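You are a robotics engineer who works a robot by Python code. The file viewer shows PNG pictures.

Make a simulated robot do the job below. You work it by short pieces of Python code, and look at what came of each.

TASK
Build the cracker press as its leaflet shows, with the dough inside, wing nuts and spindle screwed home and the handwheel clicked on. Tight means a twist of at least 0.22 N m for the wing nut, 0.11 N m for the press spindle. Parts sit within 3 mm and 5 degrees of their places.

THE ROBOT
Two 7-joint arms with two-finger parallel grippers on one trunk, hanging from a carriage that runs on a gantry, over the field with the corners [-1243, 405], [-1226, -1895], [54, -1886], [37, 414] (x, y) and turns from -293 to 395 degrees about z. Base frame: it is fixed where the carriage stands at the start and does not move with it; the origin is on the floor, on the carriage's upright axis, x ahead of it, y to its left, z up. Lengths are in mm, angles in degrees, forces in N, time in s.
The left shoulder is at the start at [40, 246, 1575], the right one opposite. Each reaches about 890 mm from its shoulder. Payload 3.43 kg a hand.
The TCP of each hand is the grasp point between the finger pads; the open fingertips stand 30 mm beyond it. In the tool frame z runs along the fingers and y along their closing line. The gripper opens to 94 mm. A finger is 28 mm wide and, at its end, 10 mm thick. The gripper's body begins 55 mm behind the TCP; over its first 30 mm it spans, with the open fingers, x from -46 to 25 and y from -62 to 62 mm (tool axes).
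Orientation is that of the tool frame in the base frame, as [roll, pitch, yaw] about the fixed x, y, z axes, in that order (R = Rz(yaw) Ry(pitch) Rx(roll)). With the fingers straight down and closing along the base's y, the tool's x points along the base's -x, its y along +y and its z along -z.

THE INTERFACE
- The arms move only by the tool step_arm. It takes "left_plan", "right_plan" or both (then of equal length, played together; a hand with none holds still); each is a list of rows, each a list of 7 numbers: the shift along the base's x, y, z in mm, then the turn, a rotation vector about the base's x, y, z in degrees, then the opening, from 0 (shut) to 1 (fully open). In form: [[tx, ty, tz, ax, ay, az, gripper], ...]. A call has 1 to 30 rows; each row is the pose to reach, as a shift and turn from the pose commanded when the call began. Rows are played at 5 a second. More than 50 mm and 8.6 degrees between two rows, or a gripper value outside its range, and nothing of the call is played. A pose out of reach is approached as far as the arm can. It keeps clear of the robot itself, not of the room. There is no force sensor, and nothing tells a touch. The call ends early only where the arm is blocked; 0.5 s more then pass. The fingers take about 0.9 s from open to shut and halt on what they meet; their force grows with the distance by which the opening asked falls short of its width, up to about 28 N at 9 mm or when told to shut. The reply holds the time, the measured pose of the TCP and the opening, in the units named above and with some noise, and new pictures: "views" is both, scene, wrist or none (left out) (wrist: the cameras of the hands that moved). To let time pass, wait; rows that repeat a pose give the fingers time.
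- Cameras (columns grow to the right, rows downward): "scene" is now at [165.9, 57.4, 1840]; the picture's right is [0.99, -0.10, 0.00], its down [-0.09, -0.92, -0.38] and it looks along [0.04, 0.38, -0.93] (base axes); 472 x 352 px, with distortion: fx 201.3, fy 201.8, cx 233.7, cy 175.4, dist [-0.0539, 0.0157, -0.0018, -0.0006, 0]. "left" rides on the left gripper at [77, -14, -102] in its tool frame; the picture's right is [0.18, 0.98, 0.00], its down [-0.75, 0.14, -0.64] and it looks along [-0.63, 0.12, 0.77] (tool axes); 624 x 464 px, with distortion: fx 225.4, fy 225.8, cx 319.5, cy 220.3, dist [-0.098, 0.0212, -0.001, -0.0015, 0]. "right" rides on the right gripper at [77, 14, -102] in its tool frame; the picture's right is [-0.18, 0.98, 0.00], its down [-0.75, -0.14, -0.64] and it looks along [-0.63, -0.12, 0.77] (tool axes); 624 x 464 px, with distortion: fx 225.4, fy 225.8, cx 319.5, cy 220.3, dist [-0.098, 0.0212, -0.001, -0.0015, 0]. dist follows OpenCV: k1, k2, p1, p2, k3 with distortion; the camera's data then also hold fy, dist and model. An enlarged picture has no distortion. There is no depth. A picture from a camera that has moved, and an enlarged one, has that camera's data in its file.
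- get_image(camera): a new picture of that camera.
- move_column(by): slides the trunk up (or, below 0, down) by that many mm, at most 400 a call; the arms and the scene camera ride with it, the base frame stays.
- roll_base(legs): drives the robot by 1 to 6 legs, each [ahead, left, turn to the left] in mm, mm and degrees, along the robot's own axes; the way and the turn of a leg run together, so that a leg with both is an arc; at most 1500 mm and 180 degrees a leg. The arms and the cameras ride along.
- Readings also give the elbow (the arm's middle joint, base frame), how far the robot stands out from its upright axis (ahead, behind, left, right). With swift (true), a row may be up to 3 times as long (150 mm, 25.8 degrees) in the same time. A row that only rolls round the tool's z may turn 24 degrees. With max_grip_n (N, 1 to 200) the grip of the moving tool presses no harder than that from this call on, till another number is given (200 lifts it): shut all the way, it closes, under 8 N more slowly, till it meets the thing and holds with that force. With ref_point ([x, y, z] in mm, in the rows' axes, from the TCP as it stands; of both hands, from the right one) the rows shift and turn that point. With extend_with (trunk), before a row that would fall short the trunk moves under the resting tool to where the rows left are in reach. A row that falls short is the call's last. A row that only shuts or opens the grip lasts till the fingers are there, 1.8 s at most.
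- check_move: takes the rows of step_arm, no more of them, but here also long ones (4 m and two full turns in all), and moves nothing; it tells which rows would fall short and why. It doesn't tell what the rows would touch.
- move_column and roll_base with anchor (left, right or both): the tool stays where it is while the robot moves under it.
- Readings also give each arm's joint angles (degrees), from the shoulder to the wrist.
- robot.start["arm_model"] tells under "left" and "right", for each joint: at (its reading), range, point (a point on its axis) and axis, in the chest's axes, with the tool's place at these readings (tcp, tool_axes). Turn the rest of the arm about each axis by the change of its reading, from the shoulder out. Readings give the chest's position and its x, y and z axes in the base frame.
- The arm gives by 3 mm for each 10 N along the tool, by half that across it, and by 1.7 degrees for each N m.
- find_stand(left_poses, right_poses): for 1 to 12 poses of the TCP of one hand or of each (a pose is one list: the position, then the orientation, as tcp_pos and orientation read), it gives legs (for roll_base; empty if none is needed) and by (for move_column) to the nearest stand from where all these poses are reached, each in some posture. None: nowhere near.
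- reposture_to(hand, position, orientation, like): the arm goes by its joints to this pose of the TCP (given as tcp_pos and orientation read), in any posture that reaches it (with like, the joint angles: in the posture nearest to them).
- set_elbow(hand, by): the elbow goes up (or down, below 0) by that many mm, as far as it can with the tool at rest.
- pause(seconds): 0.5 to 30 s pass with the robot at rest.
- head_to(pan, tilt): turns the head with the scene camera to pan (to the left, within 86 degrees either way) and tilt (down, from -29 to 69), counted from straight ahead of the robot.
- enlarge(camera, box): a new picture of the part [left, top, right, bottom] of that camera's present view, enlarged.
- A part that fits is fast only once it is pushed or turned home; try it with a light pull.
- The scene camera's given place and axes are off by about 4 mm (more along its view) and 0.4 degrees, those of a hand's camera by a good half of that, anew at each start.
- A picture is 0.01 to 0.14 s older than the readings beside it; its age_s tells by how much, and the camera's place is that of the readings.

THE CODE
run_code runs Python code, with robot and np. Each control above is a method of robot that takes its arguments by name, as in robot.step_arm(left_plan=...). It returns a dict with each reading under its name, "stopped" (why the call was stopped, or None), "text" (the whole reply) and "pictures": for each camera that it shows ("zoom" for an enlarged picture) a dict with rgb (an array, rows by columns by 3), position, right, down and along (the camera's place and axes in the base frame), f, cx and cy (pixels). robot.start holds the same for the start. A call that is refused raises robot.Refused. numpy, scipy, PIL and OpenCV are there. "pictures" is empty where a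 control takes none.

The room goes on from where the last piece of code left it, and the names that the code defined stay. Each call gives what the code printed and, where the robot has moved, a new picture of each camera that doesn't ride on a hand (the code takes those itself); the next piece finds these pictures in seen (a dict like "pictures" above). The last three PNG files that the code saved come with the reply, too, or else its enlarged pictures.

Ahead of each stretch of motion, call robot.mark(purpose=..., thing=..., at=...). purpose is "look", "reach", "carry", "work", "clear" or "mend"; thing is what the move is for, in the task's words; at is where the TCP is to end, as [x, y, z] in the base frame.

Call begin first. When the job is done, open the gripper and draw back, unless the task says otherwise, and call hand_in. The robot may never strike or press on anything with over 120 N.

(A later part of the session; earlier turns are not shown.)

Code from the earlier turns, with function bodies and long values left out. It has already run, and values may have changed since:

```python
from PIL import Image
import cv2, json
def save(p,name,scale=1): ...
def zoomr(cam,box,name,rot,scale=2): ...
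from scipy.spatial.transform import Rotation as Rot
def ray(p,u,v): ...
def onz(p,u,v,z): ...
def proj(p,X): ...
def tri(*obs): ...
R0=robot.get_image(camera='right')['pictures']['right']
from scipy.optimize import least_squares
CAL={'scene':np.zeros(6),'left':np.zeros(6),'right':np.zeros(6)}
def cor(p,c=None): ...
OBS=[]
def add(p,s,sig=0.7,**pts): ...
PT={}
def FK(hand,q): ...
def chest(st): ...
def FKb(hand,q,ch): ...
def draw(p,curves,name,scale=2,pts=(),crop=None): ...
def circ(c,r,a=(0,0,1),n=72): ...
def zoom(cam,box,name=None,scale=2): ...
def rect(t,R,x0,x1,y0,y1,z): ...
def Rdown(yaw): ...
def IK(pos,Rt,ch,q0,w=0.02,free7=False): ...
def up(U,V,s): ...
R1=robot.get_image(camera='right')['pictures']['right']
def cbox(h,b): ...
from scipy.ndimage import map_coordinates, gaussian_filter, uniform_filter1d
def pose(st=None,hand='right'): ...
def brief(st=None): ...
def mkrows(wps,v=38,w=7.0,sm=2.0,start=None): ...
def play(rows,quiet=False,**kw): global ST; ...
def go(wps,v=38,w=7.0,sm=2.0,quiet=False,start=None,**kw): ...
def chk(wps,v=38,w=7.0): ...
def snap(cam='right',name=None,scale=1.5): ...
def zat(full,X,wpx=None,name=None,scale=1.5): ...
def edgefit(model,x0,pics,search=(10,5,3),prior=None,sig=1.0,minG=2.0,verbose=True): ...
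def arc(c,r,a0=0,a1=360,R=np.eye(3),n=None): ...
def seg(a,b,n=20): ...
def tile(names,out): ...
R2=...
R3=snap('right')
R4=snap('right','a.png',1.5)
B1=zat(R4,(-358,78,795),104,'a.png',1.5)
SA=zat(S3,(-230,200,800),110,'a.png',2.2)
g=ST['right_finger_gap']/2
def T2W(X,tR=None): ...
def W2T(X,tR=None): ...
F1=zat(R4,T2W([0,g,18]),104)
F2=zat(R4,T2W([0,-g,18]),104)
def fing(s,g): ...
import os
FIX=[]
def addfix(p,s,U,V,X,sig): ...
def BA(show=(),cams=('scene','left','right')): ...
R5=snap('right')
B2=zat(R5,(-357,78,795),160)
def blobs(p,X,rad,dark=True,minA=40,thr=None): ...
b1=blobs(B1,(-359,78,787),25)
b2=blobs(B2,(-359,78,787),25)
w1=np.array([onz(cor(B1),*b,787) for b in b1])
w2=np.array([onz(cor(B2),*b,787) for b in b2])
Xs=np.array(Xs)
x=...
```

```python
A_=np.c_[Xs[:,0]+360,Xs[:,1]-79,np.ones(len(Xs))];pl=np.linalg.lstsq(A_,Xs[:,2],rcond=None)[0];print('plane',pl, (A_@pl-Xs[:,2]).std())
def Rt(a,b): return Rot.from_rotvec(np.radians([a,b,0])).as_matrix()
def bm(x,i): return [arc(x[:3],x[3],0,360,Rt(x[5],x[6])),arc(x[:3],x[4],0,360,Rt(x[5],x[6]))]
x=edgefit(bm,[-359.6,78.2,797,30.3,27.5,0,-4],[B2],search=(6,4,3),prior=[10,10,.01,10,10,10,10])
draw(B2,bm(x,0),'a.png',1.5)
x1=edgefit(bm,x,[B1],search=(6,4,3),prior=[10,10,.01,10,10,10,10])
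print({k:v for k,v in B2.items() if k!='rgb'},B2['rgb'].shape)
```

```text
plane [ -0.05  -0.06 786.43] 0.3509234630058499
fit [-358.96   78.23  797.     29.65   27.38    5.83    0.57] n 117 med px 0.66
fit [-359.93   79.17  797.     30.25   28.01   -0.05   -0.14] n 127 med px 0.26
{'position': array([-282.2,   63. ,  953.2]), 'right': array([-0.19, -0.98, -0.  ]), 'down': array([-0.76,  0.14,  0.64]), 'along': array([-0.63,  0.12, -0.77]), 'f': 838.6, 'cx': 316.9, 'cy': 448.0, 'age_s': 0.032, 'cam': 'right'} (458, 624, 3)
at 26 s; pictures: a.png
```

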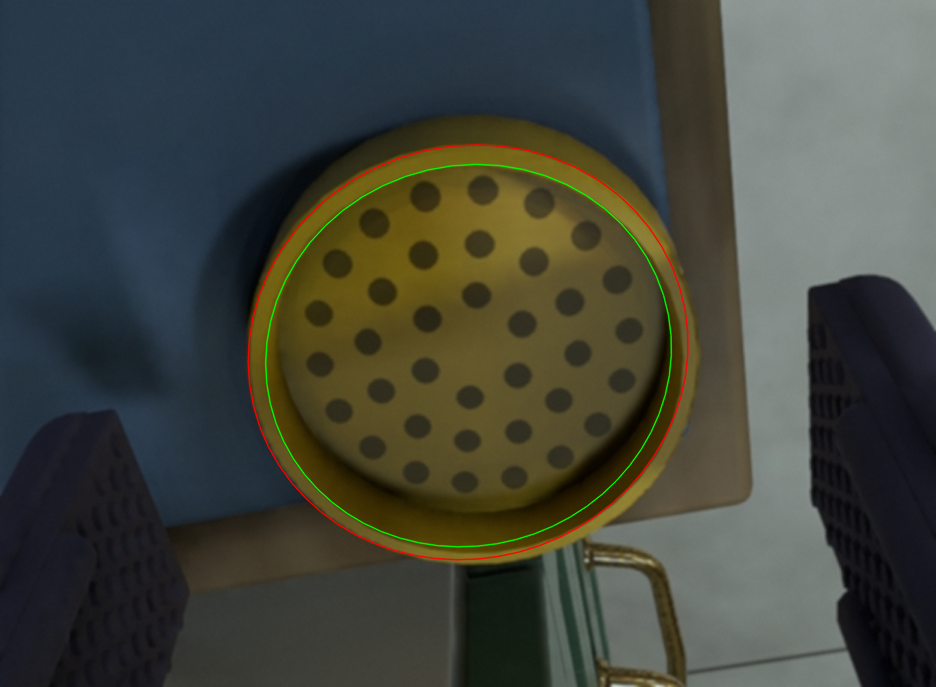

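```python
def circ_from(p,s,pts,z):
    W=np.array([onz(cor(p),*up(U,V,s),z) for U,V in pts]);A=np.c_[2*W[:,:2],np.ones(len(W))];so=np.linalg.lstsq(A,(W[:,:2]**2).sum(1),rcond=None)[0]
    return np.array([so[0],so[1],z,np.sqrt(so[2]+so[0]**2+so[1]**2)])
c=circ_from(B2,1.5,[(470,145),(478,564),(249,350),(697,350)],797);print(c)
bm=lambda x,i:[arc(x[:3],x[3]),arc(x[:3],x[4])]
x=edgefit(bm,[*c,c[3]-2.25],[B2],search=(4,3),prior=[10,10,.01,10,10])
x2=edgefit(lambda x,i:[arc([x[0]+i*x[5],x[1]+i*x[6],x[2]],x[3]),arc([x[0]+i*x[5],x[1]+i*x[6],x[2]],x[4])],[*x,-359.93-x[0],79.17-x[1]],[B2,B1],search=(3,3,3))
xb=edgefit(lambda y,i:[arc([x2[0],x2[1],y[0]],x2[3],-50,30)],[785],[B2],search=(6,3))
draw(B2,bm(x2,0)+[arc([x2[0],x2[1],xb[0]],x2[3],-70,70)],'a.png',1.5)
```

```text
[-359.7    78.04  797.     30.32]
fit [-359.7    78.1   797.     30.44   28.23] n 125 med px 0.33
fit [-358.22   77.8   800.     29.88   27.68   -0.89    1.05] n 240 med px 0.29
fit [787.87] n 13 med px 0.17
at 26 s; pictures: a.png
```

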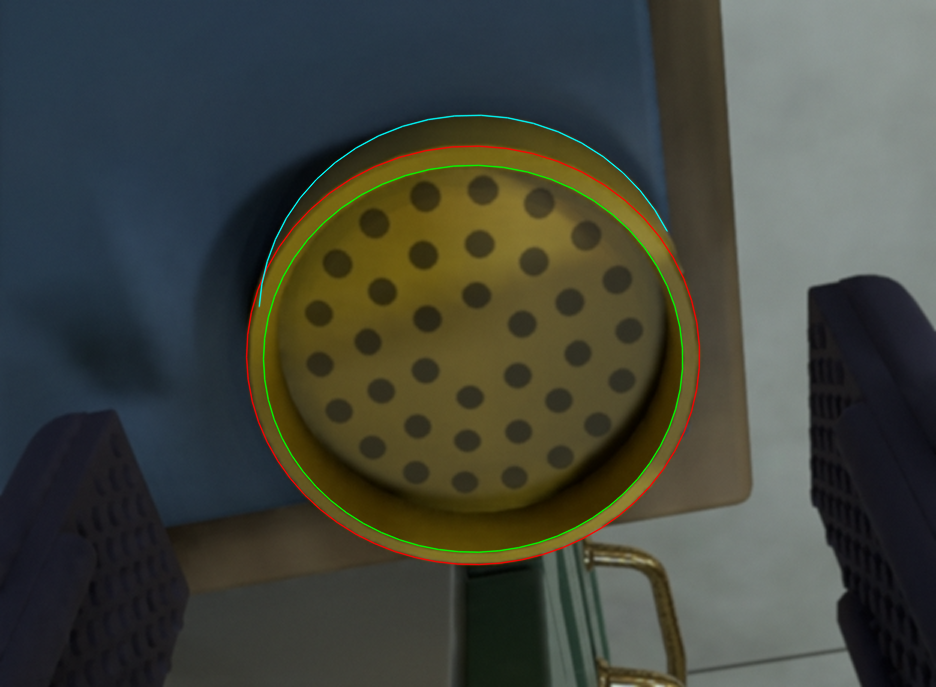

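```python
for k in range(4):
    p=snap('right');print(p['position'],p['along']*1000,p['right']*1000)
def grip(g,quiet=False,**kw): return play([[0,0,0,0,0,0,g]],quiet,**kw)
robot.mark(purpose='reach',thing='basket',at=[-358.5,78,822.3])
go([((-358.5,77.9,822.3),Rdown(0),0.78)],v=15)
grip(0)
tG=pose()
R6=snap('right');B3=zat(R6,(-358.5,78,795),170,'a.png',1.3)
```

```text
[-282.2   63.   953.2] [-626.5  121.2 -769.9] [-187.1 -982.3   -2.5]
[-282.2   63.   953.2] [-626.5  121.2 -769.9] [-187.1 -982.3   -2.5]
[-282.2   63.   953.2] [-626.5  121.2 -769.9] [-187.1 -982.3   -2.5]
[-282.2   63.   953.2] [-626.5  121.2 -769.9] [-187.1 -982.3   -2.5]
t 27.3 tcp [-358.2, 76.9, 821.8] [-179.8, 0.1, 0.2] gap 73.7 q [10.0, -3.3, -26.9, 66.7, -5.8, -76.9, 13.5] elb [-18.6, 125.9, 1123.6] chest [32.3, -113.5, 1450.2] stopped None
  NOTE ["right joints allow a turn about the tool's z of: [60.0, -320.0]"]
t 28.5 tcp [-358.0, 77.4, 821.8] [179.9, 0.3, 0.1] gap 58.0 q [9.7, -3.4, -26.3, 66.9, -6.1, -76.8, 13.3] elb [-15.8, 128.7, 1121.4] chest [32.2, -113.4, 1450.2] stopped None
  NOTE ["right joints allow a turn about the tool's z of: [60.0, -320.0]"]
at 29 s; pictures: scene, a.png
```

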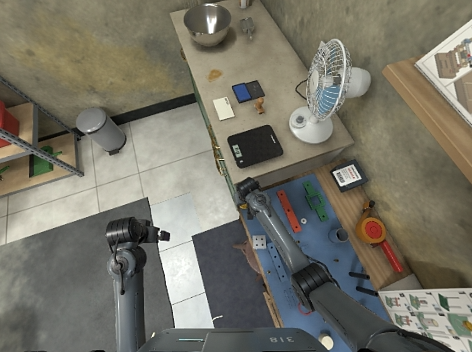

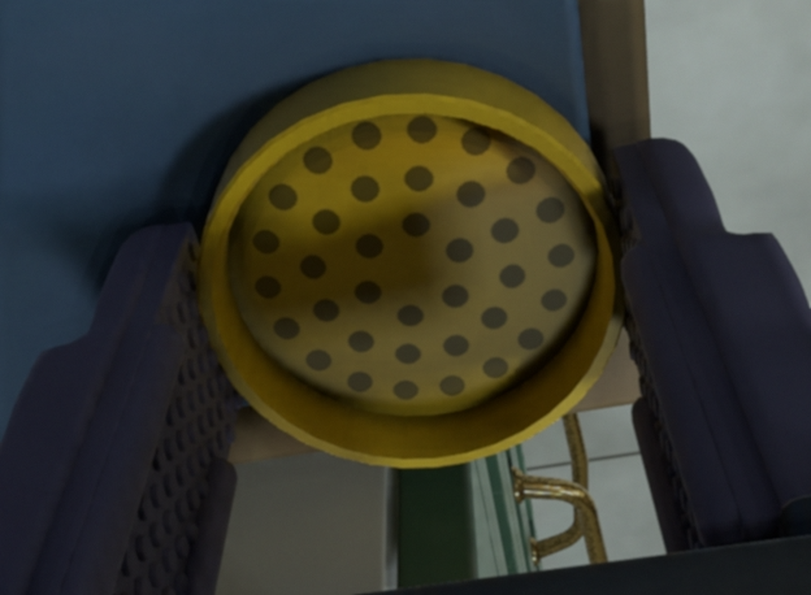

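```python
def toolpic(p,tR):
    """the picture's camera expressed in the tool frame"""
    t,R=tR;q=dict(p);q['position']=(np.array(p['position'])-t)@R
    for k in('right','down','along'): q[k]=np.array(p[k])@R
    return q
B3t=toolpic(B3,tG)
c=circ_from(B3t,1.3,[(412,94),(412,467),(199,285),(624,270)],22.5);print(c)
xb=edgefit(lambda x,i:[arc(x[:3],30),arc(x[:3],27.8)],c[:3],[B3t],search=(5,3,3))
robot.mark(purpose='carry',thing='basket',at=[617.5,284,826])
go([((-357,78,880),None,0),((-320,130,965),Rdown(-20),0)])
ST=robot.roll_base(legs=[[0,0,-52]]); brief(); print(ST['robot x, y, heading'],ST['left_tcp_pos'])
YP=184.3
wps=[((300,270,965),Rdown(235),0),((500,275,950),Rdown(YP),0),((617.5,284,940),Rdown(YP),0,25)]
chk(wps)
```

```text
[ 1.57  0.82 22.5  29.28]
fit [ 0.52  0.74 23.95] n 116 med px 0.51
t 30.4 tcp [-316.5, 130.2, 962.2] [-180.0, 0.1, -19.8] gap 58.0 q [0.0, 0.1, -19.6, 101.6, -0.3, -101.6, 20.6] elb [42.5, 132.1, 1112.3] chest [32.2, -113.4, 1450.2] stopped None
  NOTE ["right joints allow a turn about the tool's z of: [200.0, -20.0]"]
t 33.0 tcp [17.8, 311.4, 962.5] [-179.9, 0.0, -72.9] gap 58.0 q [0.0, 0.1, -19.6, 101.6, -0.3, -101.5, 20.6] elb [235.6, 24.1, 1111.4] chest [32.3, -113.4, 1450.2] stopped None
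[34.2, -114.1, 107.6] [-323.9, 48.9, 982.3]
22 every row is in reach
at 33 s; pictures: scene
```

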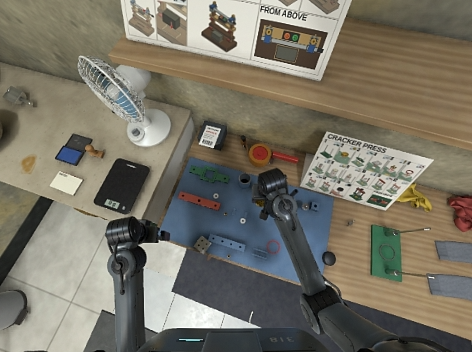

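```python
S4=snap('scene');SP4=zat(S4,(617,284,880),90)
go([((300,270,965),Rdown(235),0),((545,278,975),Rdown(YP),0)])
def armclear(st=None,q=None):
    st=st or ST
    t,R,P,A=FKb('right',q if q is not None else st['right_joint angles'],chest(st))
    caps={'fore':(P[3],P[4],40),'j5':(P[4]-A[4]*15,P[4]+A[4]*15,42),'j6':(P[5]-A[5]*22,P[5]+A[5]*22,42),'flange':(P[5],t-R[:,2]*115,36)}
    out={}
    for pn in('pN','pF'):
        ps=np.array([[PT[pn][0],PT[pn][1],z] for z in np.arange(840,1010,4)])
        for n,(a,b,r_) in caps.items():
            d=np.linalg.norm(seg(a,b,30)[:,None]-ps[None],axis=2).min()-r_-4; out[pn+n]=round(d)
    print(out)
armclear()
R7=snap('right','a.png',2)
```

```text
t 36.7 tcp [544.4, 275.8, 975.7] [-180.0, 0.3, -175.9] gap 57.7 q [-4.6, 5.9, 53.3, 100.5, 30.2, -104.1, 21.0] elb [314.8, 10.4, 1114.0] chest [32.2, -113.5, 1450.2] stopped None
  NOTE ["right joints allow a turn about the tool's z of: [180.0, -20.0]"]
{'pNfore': 164, 'pNj5': 150, 'pNj6': 134, 'pNflange': 96, 'pFfore': 186, 'pFj5': 172, 'pFj6': 143, 'pFflange': 99}
at 37 s; pictures: scene, a.png
```

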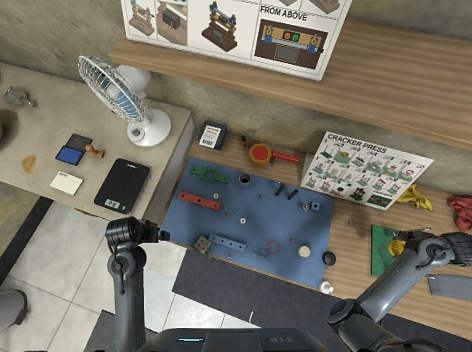

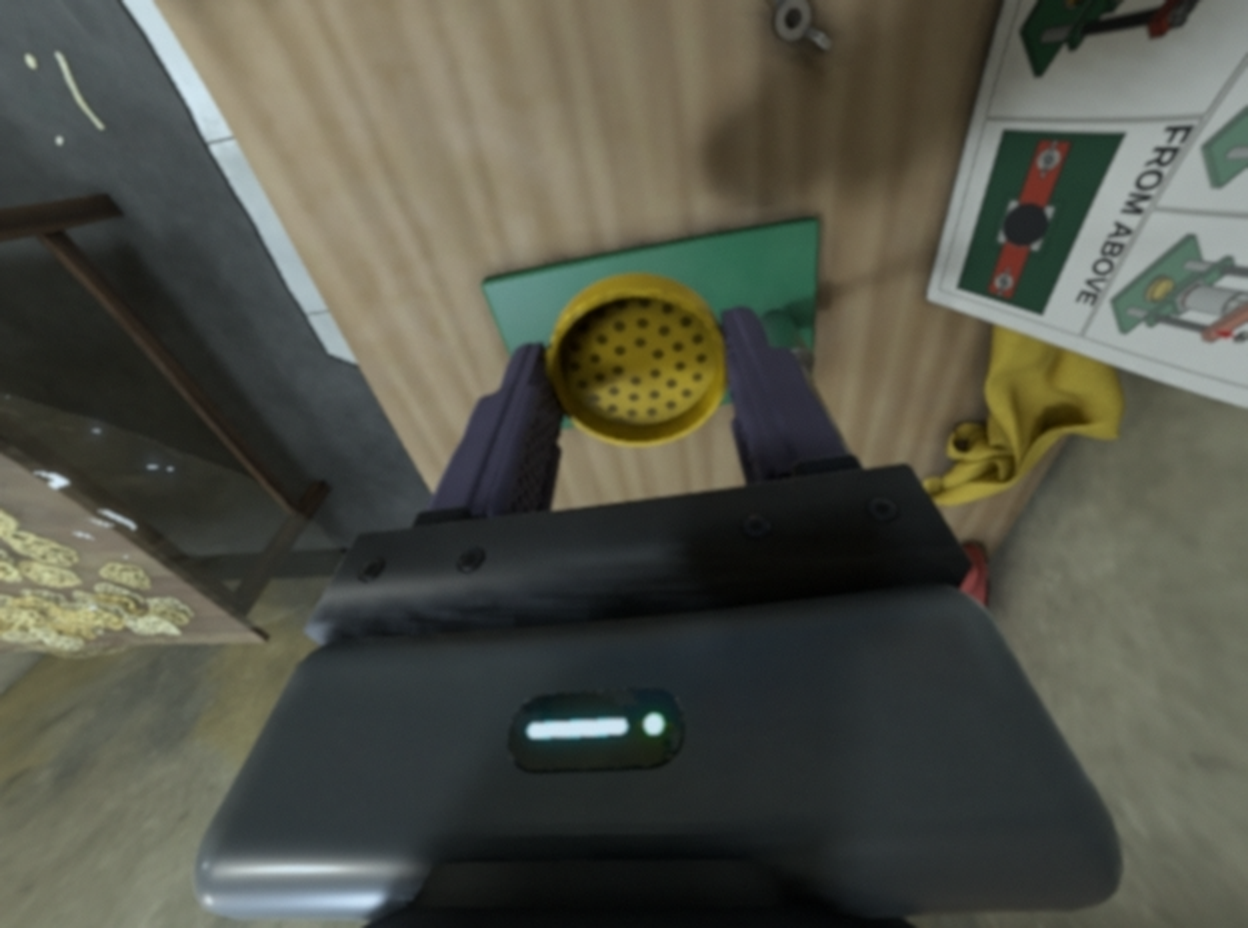

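```python
R7z=zoom('right',[230,90,430,235]); R7n=zoom('right',[345,0,449,77]); R7l=zoom('right',[460,40,610,175],'b.png',1.2)
go([((617.5,284,945),Rdown(YP),0)],v=25)
armclear()
R8=snap('right','a.png',2)
```

```text
t 38.4 tcp [616.5, 285.5, 945.4] [180.0, 0.0, -175.5] gap 57.7 q [3.0, 12.6, 62.5, 83.5, 26.6, -96.9, 13.9] elb [342.5, 60.2, 1126.7] chest [32.2, -113.4, 1450.2] stopped None
  NOTE ["right joints allow a turn about the tool's z of: [200.0, -270.0]"]
{'pNfore': 110, 'pNj5': 96, 'pNj6': 94, 'pNflange': 56, 'pFfore': 127, 'pFj5': 114, 'pFj6': 94, 'pFflange': 55}
at 38 s; pictures: scene, b.png, a.png
```

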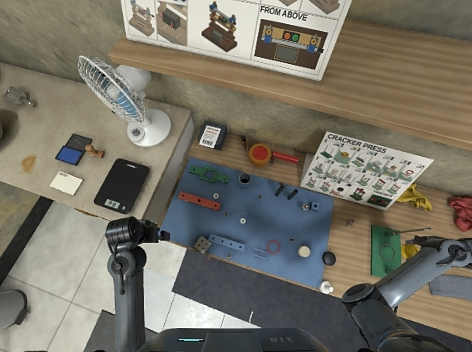

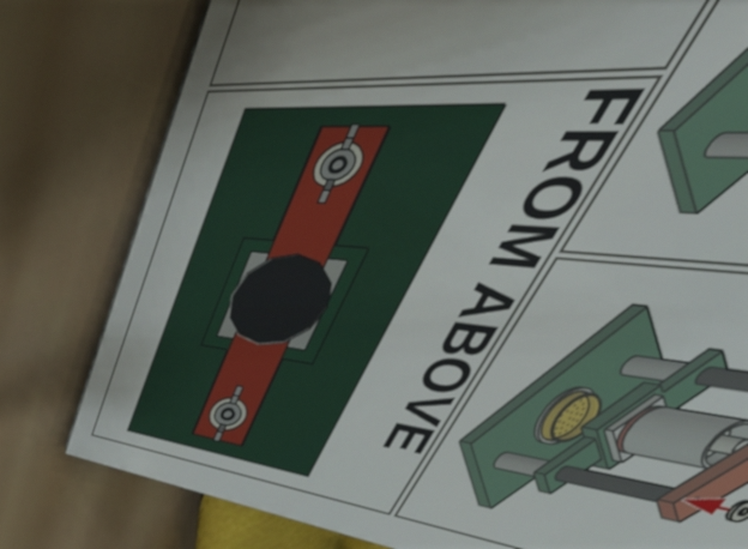

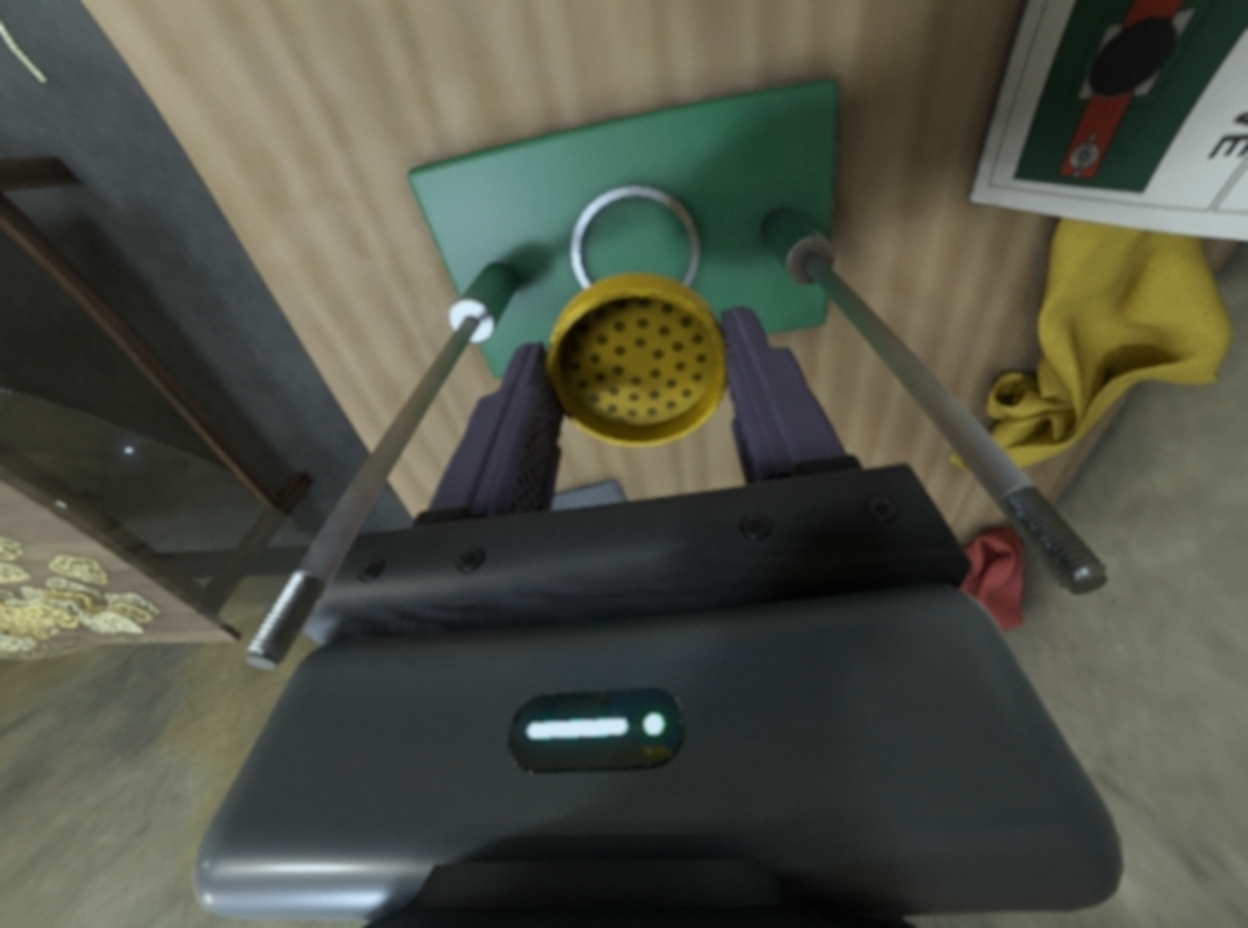

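```python
tP8=pose()
Pr=zat(R8,(617.5,284,793),104);PcN=zat(R8,PT['cN'],104);PcF=zat(R8,PT['cF'],104);PtN=zat(R8,PT['pN']-[0,0,10],104);PtF=zat(R8,PT['pF']-[0,0,10],104);Pb=zat(R8,T2W([0,0,25]),130);Pall=zoom('right',[195,30,435,200])
draw(PtN,[arc(PT['pN'],4),arc(PT['pN']-[0,0,20],4)],'a.png',1.2);draw(PtF,[arc(PT['pF'],4),arc(PT['pF']-[0,0,20],4)],'b.png',1.2);tile(['a.png','b.png'],'a.png')
draw(PcN,[arc(PT['cN'],11)],'c.png',1.2);draw(PcF,[arc(PT['cF'],11)],'b.png',1.2);tile(['c.png','b.png'],'b.png')
draw(Pr,[arc(PT['ring'],31),arc(PT['ring'],35)],'c.png',1.2)
```

```text
at 38 s; pictures: a.png, b.png, c.png
```

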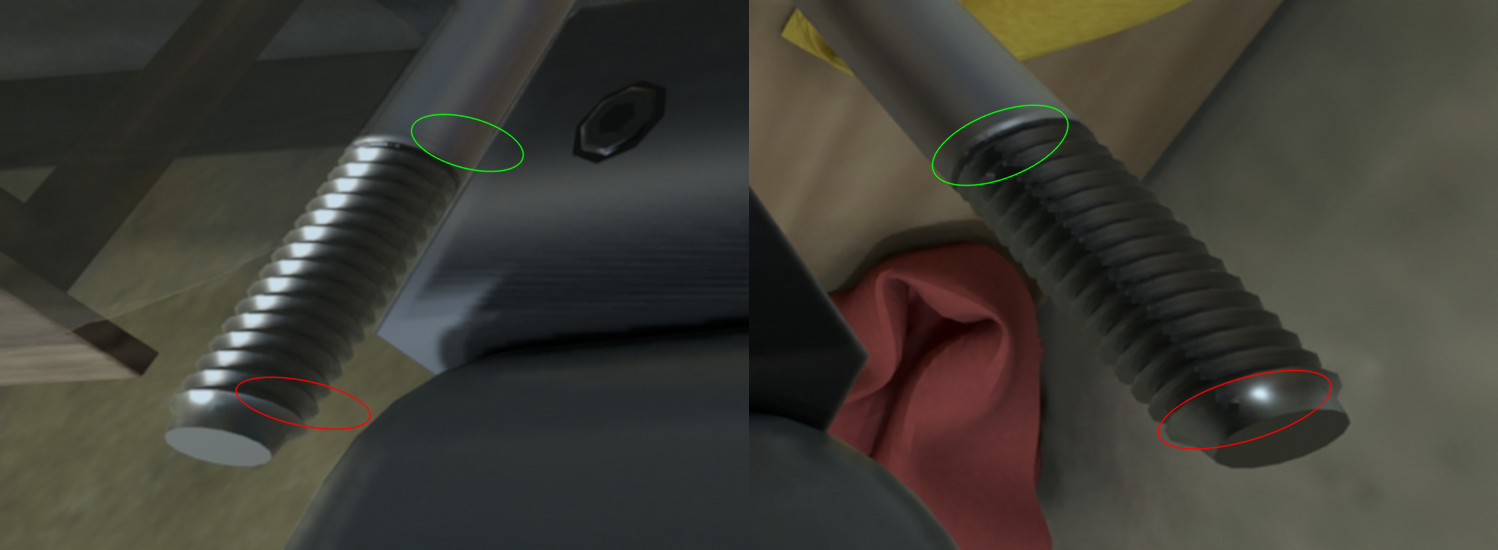

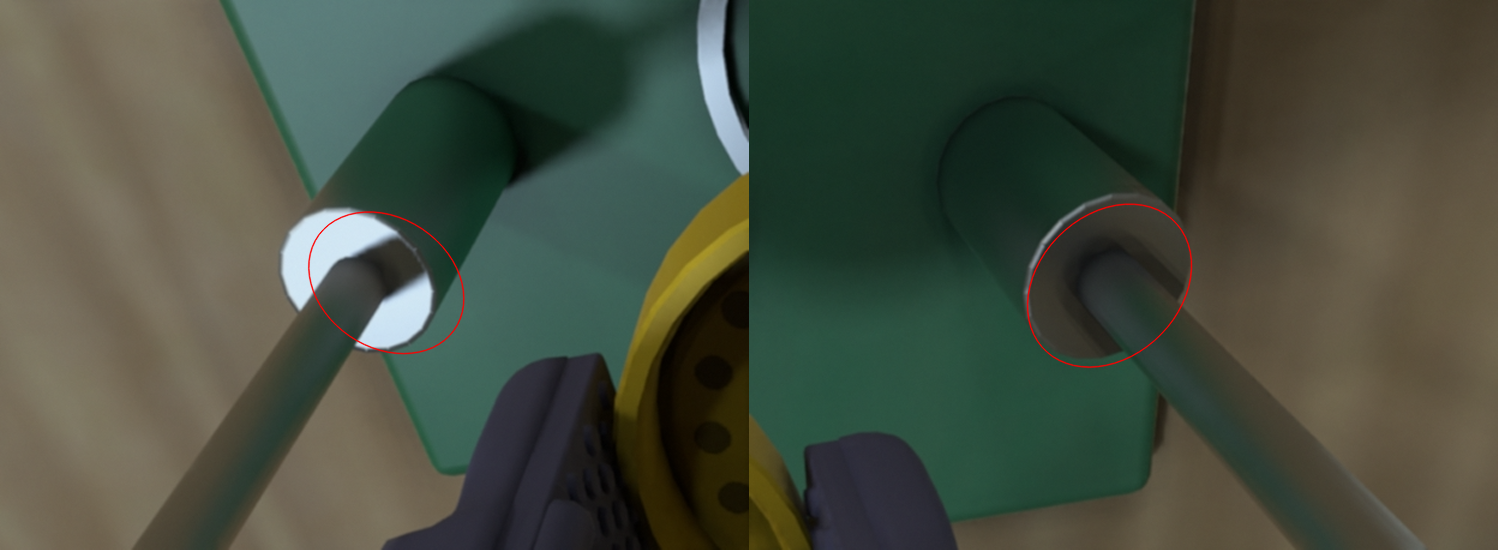

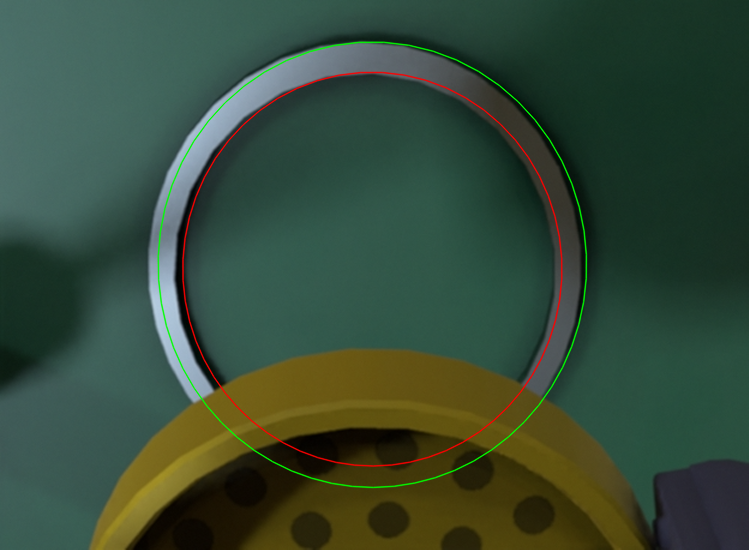

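```python
def bpt(x,s,z): 
    a=np.radians(x[2]);return np.array([x[0]+s*80*np.cos(a),x[1]+s*80*np.sin(a),z])
obs=[(PtN,219,447,-1,4),(PtF,532,439,1,4),(PcN,357,279,-1,3),(PcF,358,276,1,3)]
s=least_squares(lambda x:np.concatenate([proj(cor(p),bpt(x,sg,x[k]))[0]-up(U,V,1.2) for p,U,V,sg,k in obs]),[617,284,94,844,1008]);print(s.x,s.fun)
def basem(x,i):
    if i==0: return [arc([x[0],x[1],x[5]],x[6],60,300),arc([x[0],x[1],x[5]],x[7],60,300)]
    if i==1: return [arc(bpt(x,-1,x[3]),x[8],0,360)]
    if i==2: return [arc(bpt(x,1,x[3]),x[8],0,360)]
    if i==3: return [arc(bpt(x,-1,x[4]),x[9])]
    if i==4: return [arc(bpt(x,1,x[4]),x[9])]
pp=[Pr,PcN,PcF,PtN,PtF]
for p,U,V,sg,k in obs: print(onz(cor(p),*up(U,V,1.2),s.x[k]))
add(PtN,1.2,2,pN=(219,447));add(PtF,1.2,2,pF=(532,439));add(PcN,1.2,1.5,cN=(357,279));add(PcF,1.2,1.5,cF=(358,276))
xr=edgefit(lambda x,i:[arc([x[0],x[1],795],x[2],60,300),arc([x[0],x[1],795],x[3],60,300)],[617,283,31,35],[Pr],search=(8,4,3))
u,v=proj(cor(Pr),[xr[0],xr[1],795])[0];OBS.append((Pr,u,v,'ring',1.0))
BA(['ring','cN','cF','pN','pF','nutA'])
s=least_squares(lambda x:np.concatenate([proj(cor(p),bpt(x,sg,x[k]))[0]-up(U,V,1.2) for p,U,V,sg,k in obs]),[617,284,94,844,1008]);print(s.x,s.fun)
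```

```text
[ 616.35  283.02   94.21  847.83 1010.78] [ 0.06 -0.45 -0.12  0.58 -0.14  0.4   0.3  -0.9 ]
[ 622.3   203.17 1010.78]
[ 610.4   362.77 1010.78]
[622.15 203.28 847.83]
[610.62 362.77 847.83]
fit [617.19 282.9   30.85  35.05] n 78 med px 0.23
rms 0.5 {'scene': array([ 2.63,  2.45,  0.19, -0.49,  0.08,  0.34]), 'left': array([-0.08, -1.58,  2.56, -0.15,  0.  ,  0.12]), 'right': array([ 0.14,  0.58,  0.27, -0.07,  0.09,  0.08])} fix [-0.9  0.   1.1  0.9 -0.4 -0.1  0.  -1. ]
big [('ring', 'right', array([-0.1,  2.7]))]
  grp scene [  31.   87. 1839.] [ 0.07  0.19  0.21 -0.02 -0.    0.02]
  grp left [-244.   54. 1208.] [ 0.34 -0.44 -0.08  0.    0.05  0.01]
  grp scene [ 166.   57. 1840.] [ 0.01  0.18  0.03 -0.02 -0.01  0.03]
  grp right [ 466.   28. 1193.] [ 0.53  0.15 -0.75 -0.01  0.07 -0.03]
  grp left [ 188.  275. 1209.] [-0.35  0.17  0.22 -0.03 -0.05  0.02]
  grp right [  80.  228. 1176.] [ 0.46  0.57  0.48 -0.06  0.02 -0.01]
  grp right [-290.   52. 1052.] [ 0.16 -0.23 -0.49  0.03 -0.03  0.08]
  grp scene [-172.  -42. 1714.] [ 0.07 -0.23 -0.23  0.01  0.02 -0.02]
  grp right [ 538.  293. 1048.] [-0.08 -0.1   0.64  0.01 -0.01  0.03]
ring [616.2 283.  797. ]
cN [622.4 203.3 847.6]
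cF [611.1 362.7 847.5]
pN [ 622.3  203.3 1010.2]
pF [ 611.   362.7 1010.2]
nutA [446.6 364.1 789.4]
[ 616.42  283.06   94.15  847.58 1010.77] [-0.16 -0.35  0.21  0.04  0.35  0.48 -0.52  0.18]
at 38 s; pictures: none, as the robot has not moved
```

```python
PR=np.array([616.42,283.06,94.15]);ZCOL=847.6;ZTOP=1010.7
cN=bpt(PR,-1,0);cF=bpt(PR,1,0)
xc=edgefit(lambda x,i:[arc([*(cN,cF)[i][:2],ZCOL],x[0],*((150,400),(100,330))[i])],[11],[PcN,PcF],search=(5,3))
xf=edgefit(lambda x,i:[arc([*(cN,cF)[i][:2],x[0]],xc[0],*((90,170),(190,280))[i])],[795],[PcN,PcF],search=(10,5,3),minG=1)
Pbt=toolpic(Pb,tP8)
xb=edgefit(lambda x,i:[arc(x[:3],30,R=Rt(x[3],x[4])),arc(x[:3],27.8,R=Rt(x[3],x[4]))],[*xb[:3],0,0],[Pbt],search=(8,4,3))
xb2=edgefit(lambda x,i:[arc(xb[:3]+Rt(xb[3],xb[4])@[0,0,x[0]],30,-50,50,R=Rt(xb[3],xb[4]))],[12],[Pbt],search=(8,4,3))
draw(Pbt,[arc(xb[:3],30,R=Rt(xb[3],xb[4])),arc(xb[:3],27.8,R=Rt(xb[3],xb[4])),arc(xb[:3]+Rt(xb[3],xb[4])@[0,0,xb2[0]],30,-50,50,R=Rt(xb[3],xb[4]))],'a.png',1.2)
draw(PcF,[arc([*cF[:2],xf[0]],xc[0]),arc([*cF[:2],ZCOL],xc[0])],'b.png',1.2);tile(['a.png','b.png'],'a.png');os.remove('b.png')
```

```text
fit [10.62] n 72 med px 0.76
fit [792.19] n 28 med px 0.75
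fit [ 0.27  0.39 24.94  0.54 -2.13] n 68 med px 0.97
fit [11.11] n 4 med px 1.36
at 38 s; pictures: a.png
```

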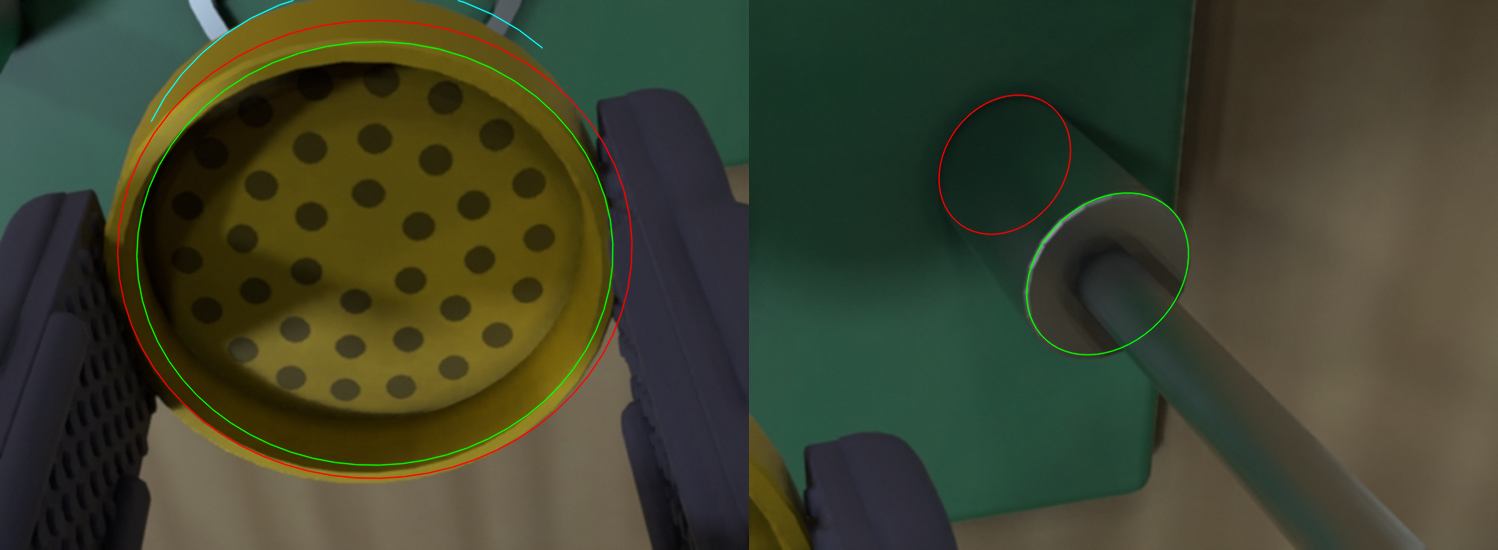

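```python
def fit_pts(p,s,groups,x0,mk):
    """groups: list of point lists; mk(x)-> list of dense curves"""
    q=cor(p)
    def res(x):
        out=[]
        for pts,c in zip(groups,mk(x)):
            uv=proj(q,c)
            for U,V in pts:
                w=np.array(up(U,V,s));a=uv[:-1];d=uv[1:]-a;tt=np.clip(((w-a)*d).sum(1)/(d*d).sum(1),0,1);e=w-(a+tt[:,None]*d);k=np.linalg.norm(e,axis=1).argmin()
                out.append((d[k,0]*e[k,1]-d[k,1]*e[k,0])/np.linalg.norm(d[k]))
        return np.array(out)
    so=least_squares(res,x0);print('pts fit',so.x.round(2),np.abs(so.fun).max().round(1));return so.x
mk=lambda x:[arc(x[:3],30,R=Rt(x[3],x[4]),n=120),arc(x[:3],27.8,R=Rt(x[3],x[4]),n=120)]
xb=fit_pts(Pbt,1.2,[[(365,39),(365,483),(618,270),(175,410),(560,405),(119,250)],[(370,62),(140,240),(365,470),(200,117),(190,400)]],[0,0,24,0,0],mk)
xb=edgefit(lambda x,i:mk(x),xb,[Pbt],search=(4,3,3))
Pb2=zat(R8,T2W([0,0,27]),150);Pb2t=toolpic(Pb2,tP8)
draw(Pb2t,mk(xb)+[arc(xb[:3]+Rt(xb[3],xb[4])@[0,0,12],30,-90,90,R=Rt(xb[3],xb[4]))],'a.png',1.6)
```

```text
pts fit [-2.51 -0.98 27.28  0.42 -2.54] 3.8
fit [-0.91 -1.08 24.16  0.72  0.19] n 208 med px 0.83
at 38 s; pictures: a.png
```

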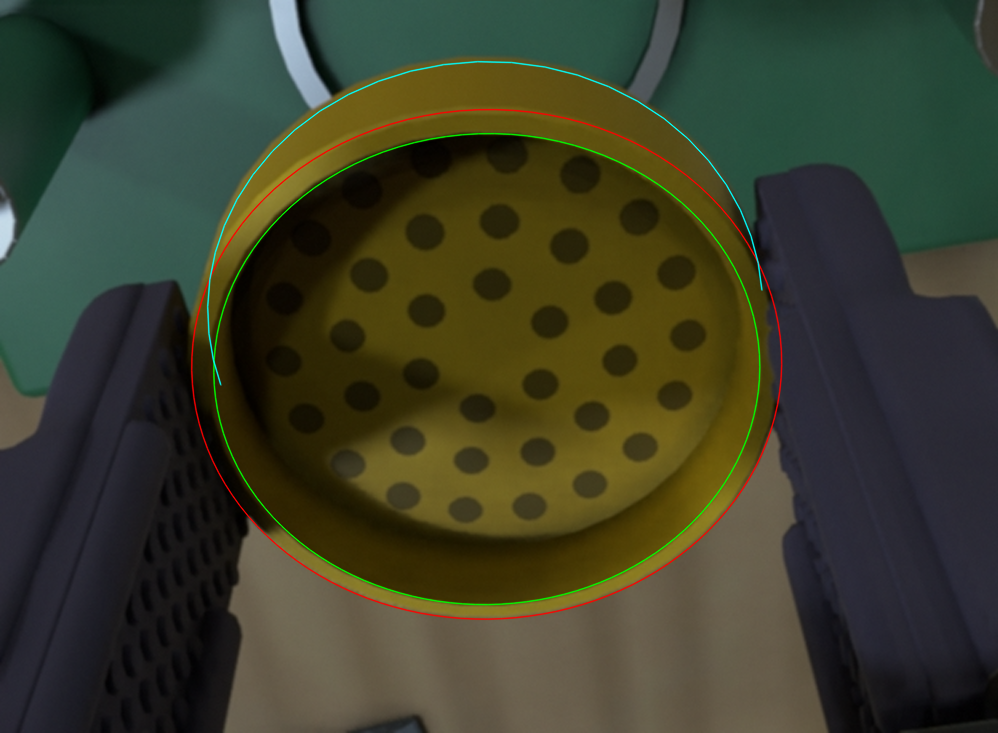

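```python
rr=robot.get_image(camera='right');print(rr['text'][:420]);print(ST['right_tcp_pos'],ST['right_orientation'])
for p,tR in ((rr['pictures']['right'],pose(rr) if 'right_tcp_pos' in rr else tP8),(B3,tG),(Pb,tP8)):
    q=toolpic(p,tR);print(q['position'],q['right']*100,q['along']*100)
draw(B3t,mk([0.52,0.74,23.95,0,0]),'a.png',1.3)
```

```text
taken
[616.5, 285.5, 945.4] [180.0, 0.0, -175.5]
[  77.49   13.42 -102.5 ] [-18.64  98.25  -0.04] [-62.98 -11.91  76.76]
[  77.35   15.31 -100.18] [-18.32  98.31   0.08] [-63.02 -11.8   76.74]
[  77.49   13.42 -102.5 ] [-18.64  98.25  -0.04] [-62.98 -11.91  76.76]
at 38 s; pictures: a.png
```

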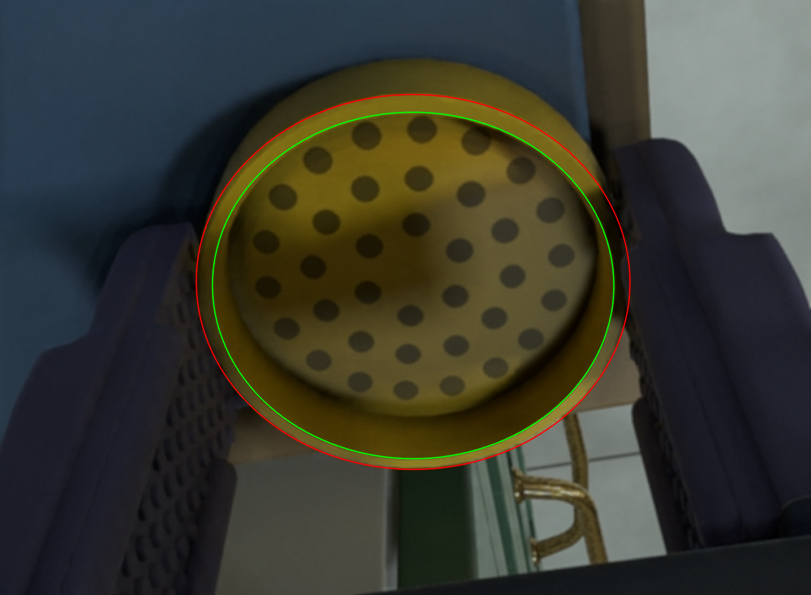

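```python
recs=[('R0',R0,[543.3,14.1,1091.4],[-180.0,0.1,-180.0],[28.8,-13.9,-23.5,59.8,-2.3,-91.5,29.4],[0.4,-0.3,1575.5],0),
('R1',R1,[544.6,21.0,1091.8],[179.9,0.0,-179.1],[-12.6,-13.2,58.4,118.5,20.5,-101.5,10.5],[33.2,-130.3,1574.4],90.78),
('R2',R2,[71.7,307.0,1075.1],[-179.8,0.0,-73.8],[7.6,-4.4,-25.1,89.3,-5.5,-98.1,15.7],[33.2,-130.3,1574.3],90.78),
('R3',R3,[-364.9,72.1,1074.7],[-180.0,0.0,-3.9],[7.6,-4.4,-25.0,89.3,-5.5,-98.0,15.6],[33.5,-114.2,1574.9],160.8),
('R4',R4,[-365.3,72.0,949.7],[-180.0,0.1,-3.9],[7.5,-4.4,-25.0,89.3,-5.5,-98.0,15.6],[32.2,-113.4,1450.3],160.8),
('R5',R5,[-358.1,79.0,850.2],[180.0,-0.3,-0.2],[8.6,-3.2,-25.6,73.1,-6.5,-82.5,13.4],[32.2,-113.4,1450.2],160.8),
('R6',R6,[-358.0,77.4,821.8],[179.9,0.3,0.1],[9.7,-3.4,-26.3,66.9,-6.1,-76.8,13.3],[32.2,-113.4,1450.2],160.8),
('R7',R7,[544.4,275.8,975.7],[-180.0,0.3,-175.9],[-4.6,5.9,53.3,100.5,30.2,-104.1,21.0],[32.2,-113.5,1450.2],107.6),
('R8',R8,[616.5,285.5,945.4],[180.0,0.0,-175.5],[3.0,12.6,62.5,83.5,26.6,-96.9,13.9],[32.2,-113.4,1450.2],107.6)]
for n,p,t,e,q,c,h in recs:
    R=Rot.from_euler('xyz',e,degrees=True).as_matrix();a=toolpic(p,(np.array(t),R))
    tf,Rf,_,_=FKb('right',q,(np.array(c),Rot.from_euler('z',h,degrees=True).as_matrix()));b=toolpic(p,(tf,Rf))
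    print(n,'cam in tcp',a['position'],a['right']*100,a['along']*100,'| in fk',b['position'],'| tcp-fk',np.array(t)-tf)
```

```text
R0 cam in tcp [  77.12   14.1  -101.33] [-18.35  98.3   -0.06] [-62.98 -11.71  76.79] | in fk [  77.21   13.57 -100.55] | tcp-fk [ 0.05 -0.53 -0.68]
R1 cam in tcp [  77.29   14.09 -101.68] [-18.33  98.3   -0.12] [-63.12 -11.67  76.68] | in fk [  77.05   14.86 -102.86] | tcp-fk [0.32 0.89 1.25]
R2 cam in tcp [  78.29   13.33 -101.35] [-18.7   98.23  -0.26] [-63.03 -11.8   76.74] | in fk [  77.52   13.84 -102.51] | tcp-fk [-0.75  0.66  1.22]
R3 cam in tcp [  78.66   15.79 -102.1 ] [-18.51  98.27   0.01] [-63.19 -11.91  76.59] | in fk [  77.52   16.06 -102.44] | tcp-fk [-1.05 -0.35  0.22]
R4 cam in tcp [  76.37   14.33 -102.13] [-18.32  98.31   0.06] [-63.07 -11.8   76.7 ] | in fk [  75.7    15.25 -102.49] | tcp-fk [-0.97 -0.96  0.52]
R5 cam in tcp [  76.49   15.73 -102.6 ] [-18.37  98.29   0.15] [-63.09 -11.9   76.66] | in fk [  76.64   15.94 -101.92] | tcp-fk [ 0.08 -0.52 -0.67]
R6 cam in tcp [  77.35   15.31 -100.18] [-18.32  98.31   0.08] [-63.02 -11.8   76.74] | in fk [  76.92   15.85 -100.65] | tcp-fk [-0.64 -0.7   0.62]
R7 cam in tcp [  77.44   12.91 -101.91] [-18.18  98.33   0.05] [-62.97 -11.68  76.8 ] | in fk [  78.34   14.63 -102.39] | tcp-fk [-0.96  1.68  0.52]
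R8 cam in tcp [  77.49   13.42 -102.5 ] [-18.64  98.25  -0.04] [-62.98 -11.91  76.76] | in fk [  79.53   15.71 -102.84] | tcp-fk [-2.05  2.85  0.4 ]
at 38 s; pictures: none, as the robot has not moved
```

```python
ms=[toolpic(p,(np.array(t),Rot.from_euler('xyz',e,degrees=True).as_matrix())) for n,p,t,e,q,c,h in recs]
PM=np.mean([m['position'] for m in ms],0);RM=Rot.from_matrix([np.stack([m['right'],m['down'],m['along']],1) for m in ms]).mean().as_matrix();print(PM,RM)
def tool_of(p):
    Rc=Rot.from_matrix(np.stack([p['right'],p['down'],p['along']],1)).as_matrix();R=Rc@RM.T;return np.array(p['position'])-R@PM,R
def tp(p):
    q=dict(p);q['position']=PM.copy();q['right'],q['down'],q['along']=RM[:,0],RM[:,1],RM[:,2];return q
def atpose(p,tR):
    t,R=tR;q=dict(p);q['position']=t+R@PM;M=R@RM;q['right'],q['down'],q['along']=M[:,0],M[:,1],M[:,2];return q
FIX.clear();g=47.1
addfix(tp(F2),1.3,402,101,[14,-g,30],(1.5,4));addfix(tp(F2),1.3,511,349,[-14,-g,30],(1.5,4))
addfix(tp(F1),1.3,378,93,[14,g,30],(1.5,4));addfix(tp(F1),1.3,372,386,[-14,g,30],(1.5,4))
BA(['ring','cN','cF','pN','pF'])
s=least_squares(lambda x:np.concatenate([proj(cor(p),bpt(x,sg,x[k]))[0]-up(U,V,1.2) for p,U,V,sg,k in obs]),[617,284,94,844,1008]);print(s.x,s.fun)
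PR=s.x[:3];ZCOL,ZTOP=s.x[3:]
def sil(c,r,z0,z1,cam,n=25):
    d=np.array(c[:2])-cam[:2];D=np.linalg.norm(d);d/=D;pr=np.array([-d[1],d[0]]);k=r/D
    return [seg([*(c[:2]+sg*r*np.sqrt(1-k*k)*pr-r*k*d),z0],[*(c[:2]+sg*r*np.sqrt(1-k*k)*pr-r*k*d),z1],n) for sg in(-1,1)]
RP=[4.0]
def locate(full=None,zr=(880,985),tops=True,collars=True,extra=None,out=None,rp=None,pri=(1.5,1.5,1.0,.12,.12,.12),sides=(-1,1)):
    full=full or snap('right');c0=cor(full)['position'];pics=[];cur=[]
    H,Wd=full['rgb'].shape[:2]
    def vis(X):
        d=X-c0
        if d@cor(full)['along']<15: return False
        u,v=proj(cor(full),X)[0];return 8<u<Wd-8 and 8<v<H-8
    for sg in sides:
        c=bpt(PR,sg,0)
        zs=[z for z in np.arange(zr[0],zr[1]+1,2.) if vis(bpt(PR,sg,z))] if zr else []
        if len(zs)>3:
            uv=proj(cor(full),np.array([bpt(PR,sg,z) for z in zs]));m=(uv.min(0)+uv.max(0))/2;w=max(104,np.ptp(uv[:,0])+40,(np.ptp(uv[:,1])+30)*Wd/H);h=w*H/Wd
            l=np.clip(m[0]-w/2,0,Wd-w);t=np.clip(m[1]-h/2,0,H-h)
            pics.append(zoom('right',[l,t,l+w,t+h]));cur.append(sil(c,rp or RP[0],zs[0],zs[-1],c0,40))
        if tops and c0[2]>ZTOP+20 and vis(bpt(PR,sg,ZTOP)): pics.append(zat(full,bpt(PR,sg,ZTOP)));cur.append([arc(bpt(PR,sg,ZTOP),RT[0],n=30)])
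        if collars and vis(bpt(PR,sg,ZCOL)): pics.append(zat(full,bpt(PR,sg,ZCOL)));cur.append([arc(bpt(PR,sg,ZCOL),RCOL[0],n=40)])
    for X,w,cs in (extra or []): pics.append(zat(full,X,w));cur.append(cs)
    def model(x,i):
        R=Rot.from_rotvec(np.radians(x[3:6])).as_matrix();return [c0+(c-c0-x[:3])@R for c in cur[i]]
    x=edgefit(model,np.zeros(6),pics,search=(14,8,4,3),prior=np.array(pri)/2.,minG=1.0)
    R=Rot.from_rotvec(np.radians(x[3:6])).as_matrix();t,Rt_=tool_of(full)
    tR=(c0+x[:3]+R@(t-c0),R@Rt_)
    print('located tcp',tR[0],Rot.from_matrix(tR[1]).as_euler('xyz',degrees=True),'| reading',ST['right_tcp_pos'],ST['right_orientation'])
    if out:
        ns=[]
        for i,p in enumerate(pics): draw(p,model(x,i),f'/tmp/t{i}.png',0.75);ns.append(f'/tmp/t{i}.png')
        grid(ns,out)
    return tR,full
def grid(ns,out,nc=3):
    ims=[Image.open(n) for n in ns];w=max(i.width for i in ims);h=max(i.height for i in ims);nc=min(nc,len(ims));nr=-(-len(ims)//nc);o=Image.new('RGB',(w*nc,h*nr))
    for k,i in enumerate(ims):o.paste(i,(k%nc*w,k//nc*h))
    o.save(out)
RT=[edgefit(lambda x,i:[arc(bpt(PR,(-1,1)[i],ZTOP),x[0])],[3.1],[PtN,PtF],search=(6,3))[0]];RCOL=[10.7]
tR,_=locate(R8,out='a.png')
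xb=edgefit(lambda x,i:mk(x),[-0.9,0,24.2,0,0],[tp(Pb2)],search=(6,4,3,3),prior=[9,9,9,.5,.5])
xb0=edgefit(lambda x,i:mk(x),[0.4,0,22.5,0,0],[tp(B3)],search=(6,4,3,3),prior=[9,9,9,.5,.5])
```

```text
[  77.39   14.33 -101.75] [[-0.18 -0.75 -0.63]
 [ 0.98 -0.14 -0.12]
 [-0.   -0.64  0.77]]
rms 0.5 {'scene': array([ 2.55,  2.01, -1.5 , -0.47,  0.08,  0.36]), 'left': array([ 0.37, -1.17,  2.38, -0.17,  0.01,  0.14]), 'right': array([ 0.27,  1.6 ,  0.63, -0.06,  0.09,  0.09])} fix [-0.9  0.3  1.3  1.2 -0.6 -0.1  0.  -1. ]
big [('cF', 'right', array([-0.1, -2. ])), ('ring', 'right', array([-0.1,  2.7]))]
  grp scene [  31.   87. 1839.] [ 0.04  0.21  0.16 -0.02 -0.    0.03]
  grp left [-244.   54. 1208.] [ 0.42 -0.39 -0.11  0.    0.05  0.01]
  grp scene [ 166.   57. 1840.] [ 0.05  0.21  0.01 -0.03 -0.    0.03]
  grp right [ 466.   28. 1193.] [ 0.54  0.1  -0.79 -0.01  0.07 -0.04]
  grp left [ 188.  275. 1209.] [-0.36  0.19  0.24 -0.04 -0.05  0.02]
  grp right [  80.  228. 1176.] [ 0.29  0.37  0.31 -0.04  0.   -0.01]
  grp right [-290.   52. 1052.] [ 0.09 -0.31 -0.49  0.04 -0.04  0.08]
  grp scene [-172.  -42. 1714.] [ 0.04 -0.3  -0.19  0.02  0.01 -0.03]
  grp right [ 538.  293. 1048.] [ 0.13 -0.22  0.59  0.01  0.    0.03]
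ring [617.2 283.3 796.9]
cN [623.3 203.5 847.6]
cF [612.1 363.2 847.4]
pN [ 623.3  203.4 1010.5]
pF [ 612.1  363.1 1010.5]
[ 617.43  283.11   94.13  847.88 1011.13] [-0.19 -0.31  0.28 -0.09  0.41  0.46 -0.71  0.43]
fit [2.96] n 119 med px 0.26
fit [ 0.01  0.13  0.05 -0.01  0.04 -0.03] n 285 med px 0.46
located tcp [616.33 284.5  946.09] [ 179.99   -0.08 -175.66] | reading [616.5, 285.5, 945.4] [180.0, 0.0, -175.5]
fit [-1.39 -0.23 23.41  0.01  0.98] n 229 med px 0.52
fit [-0.36 -0.18 21.73  0.17  0.45] n 234 med px 0.51
at 38 s; pictures: t4.png, t5.png, a.png
```

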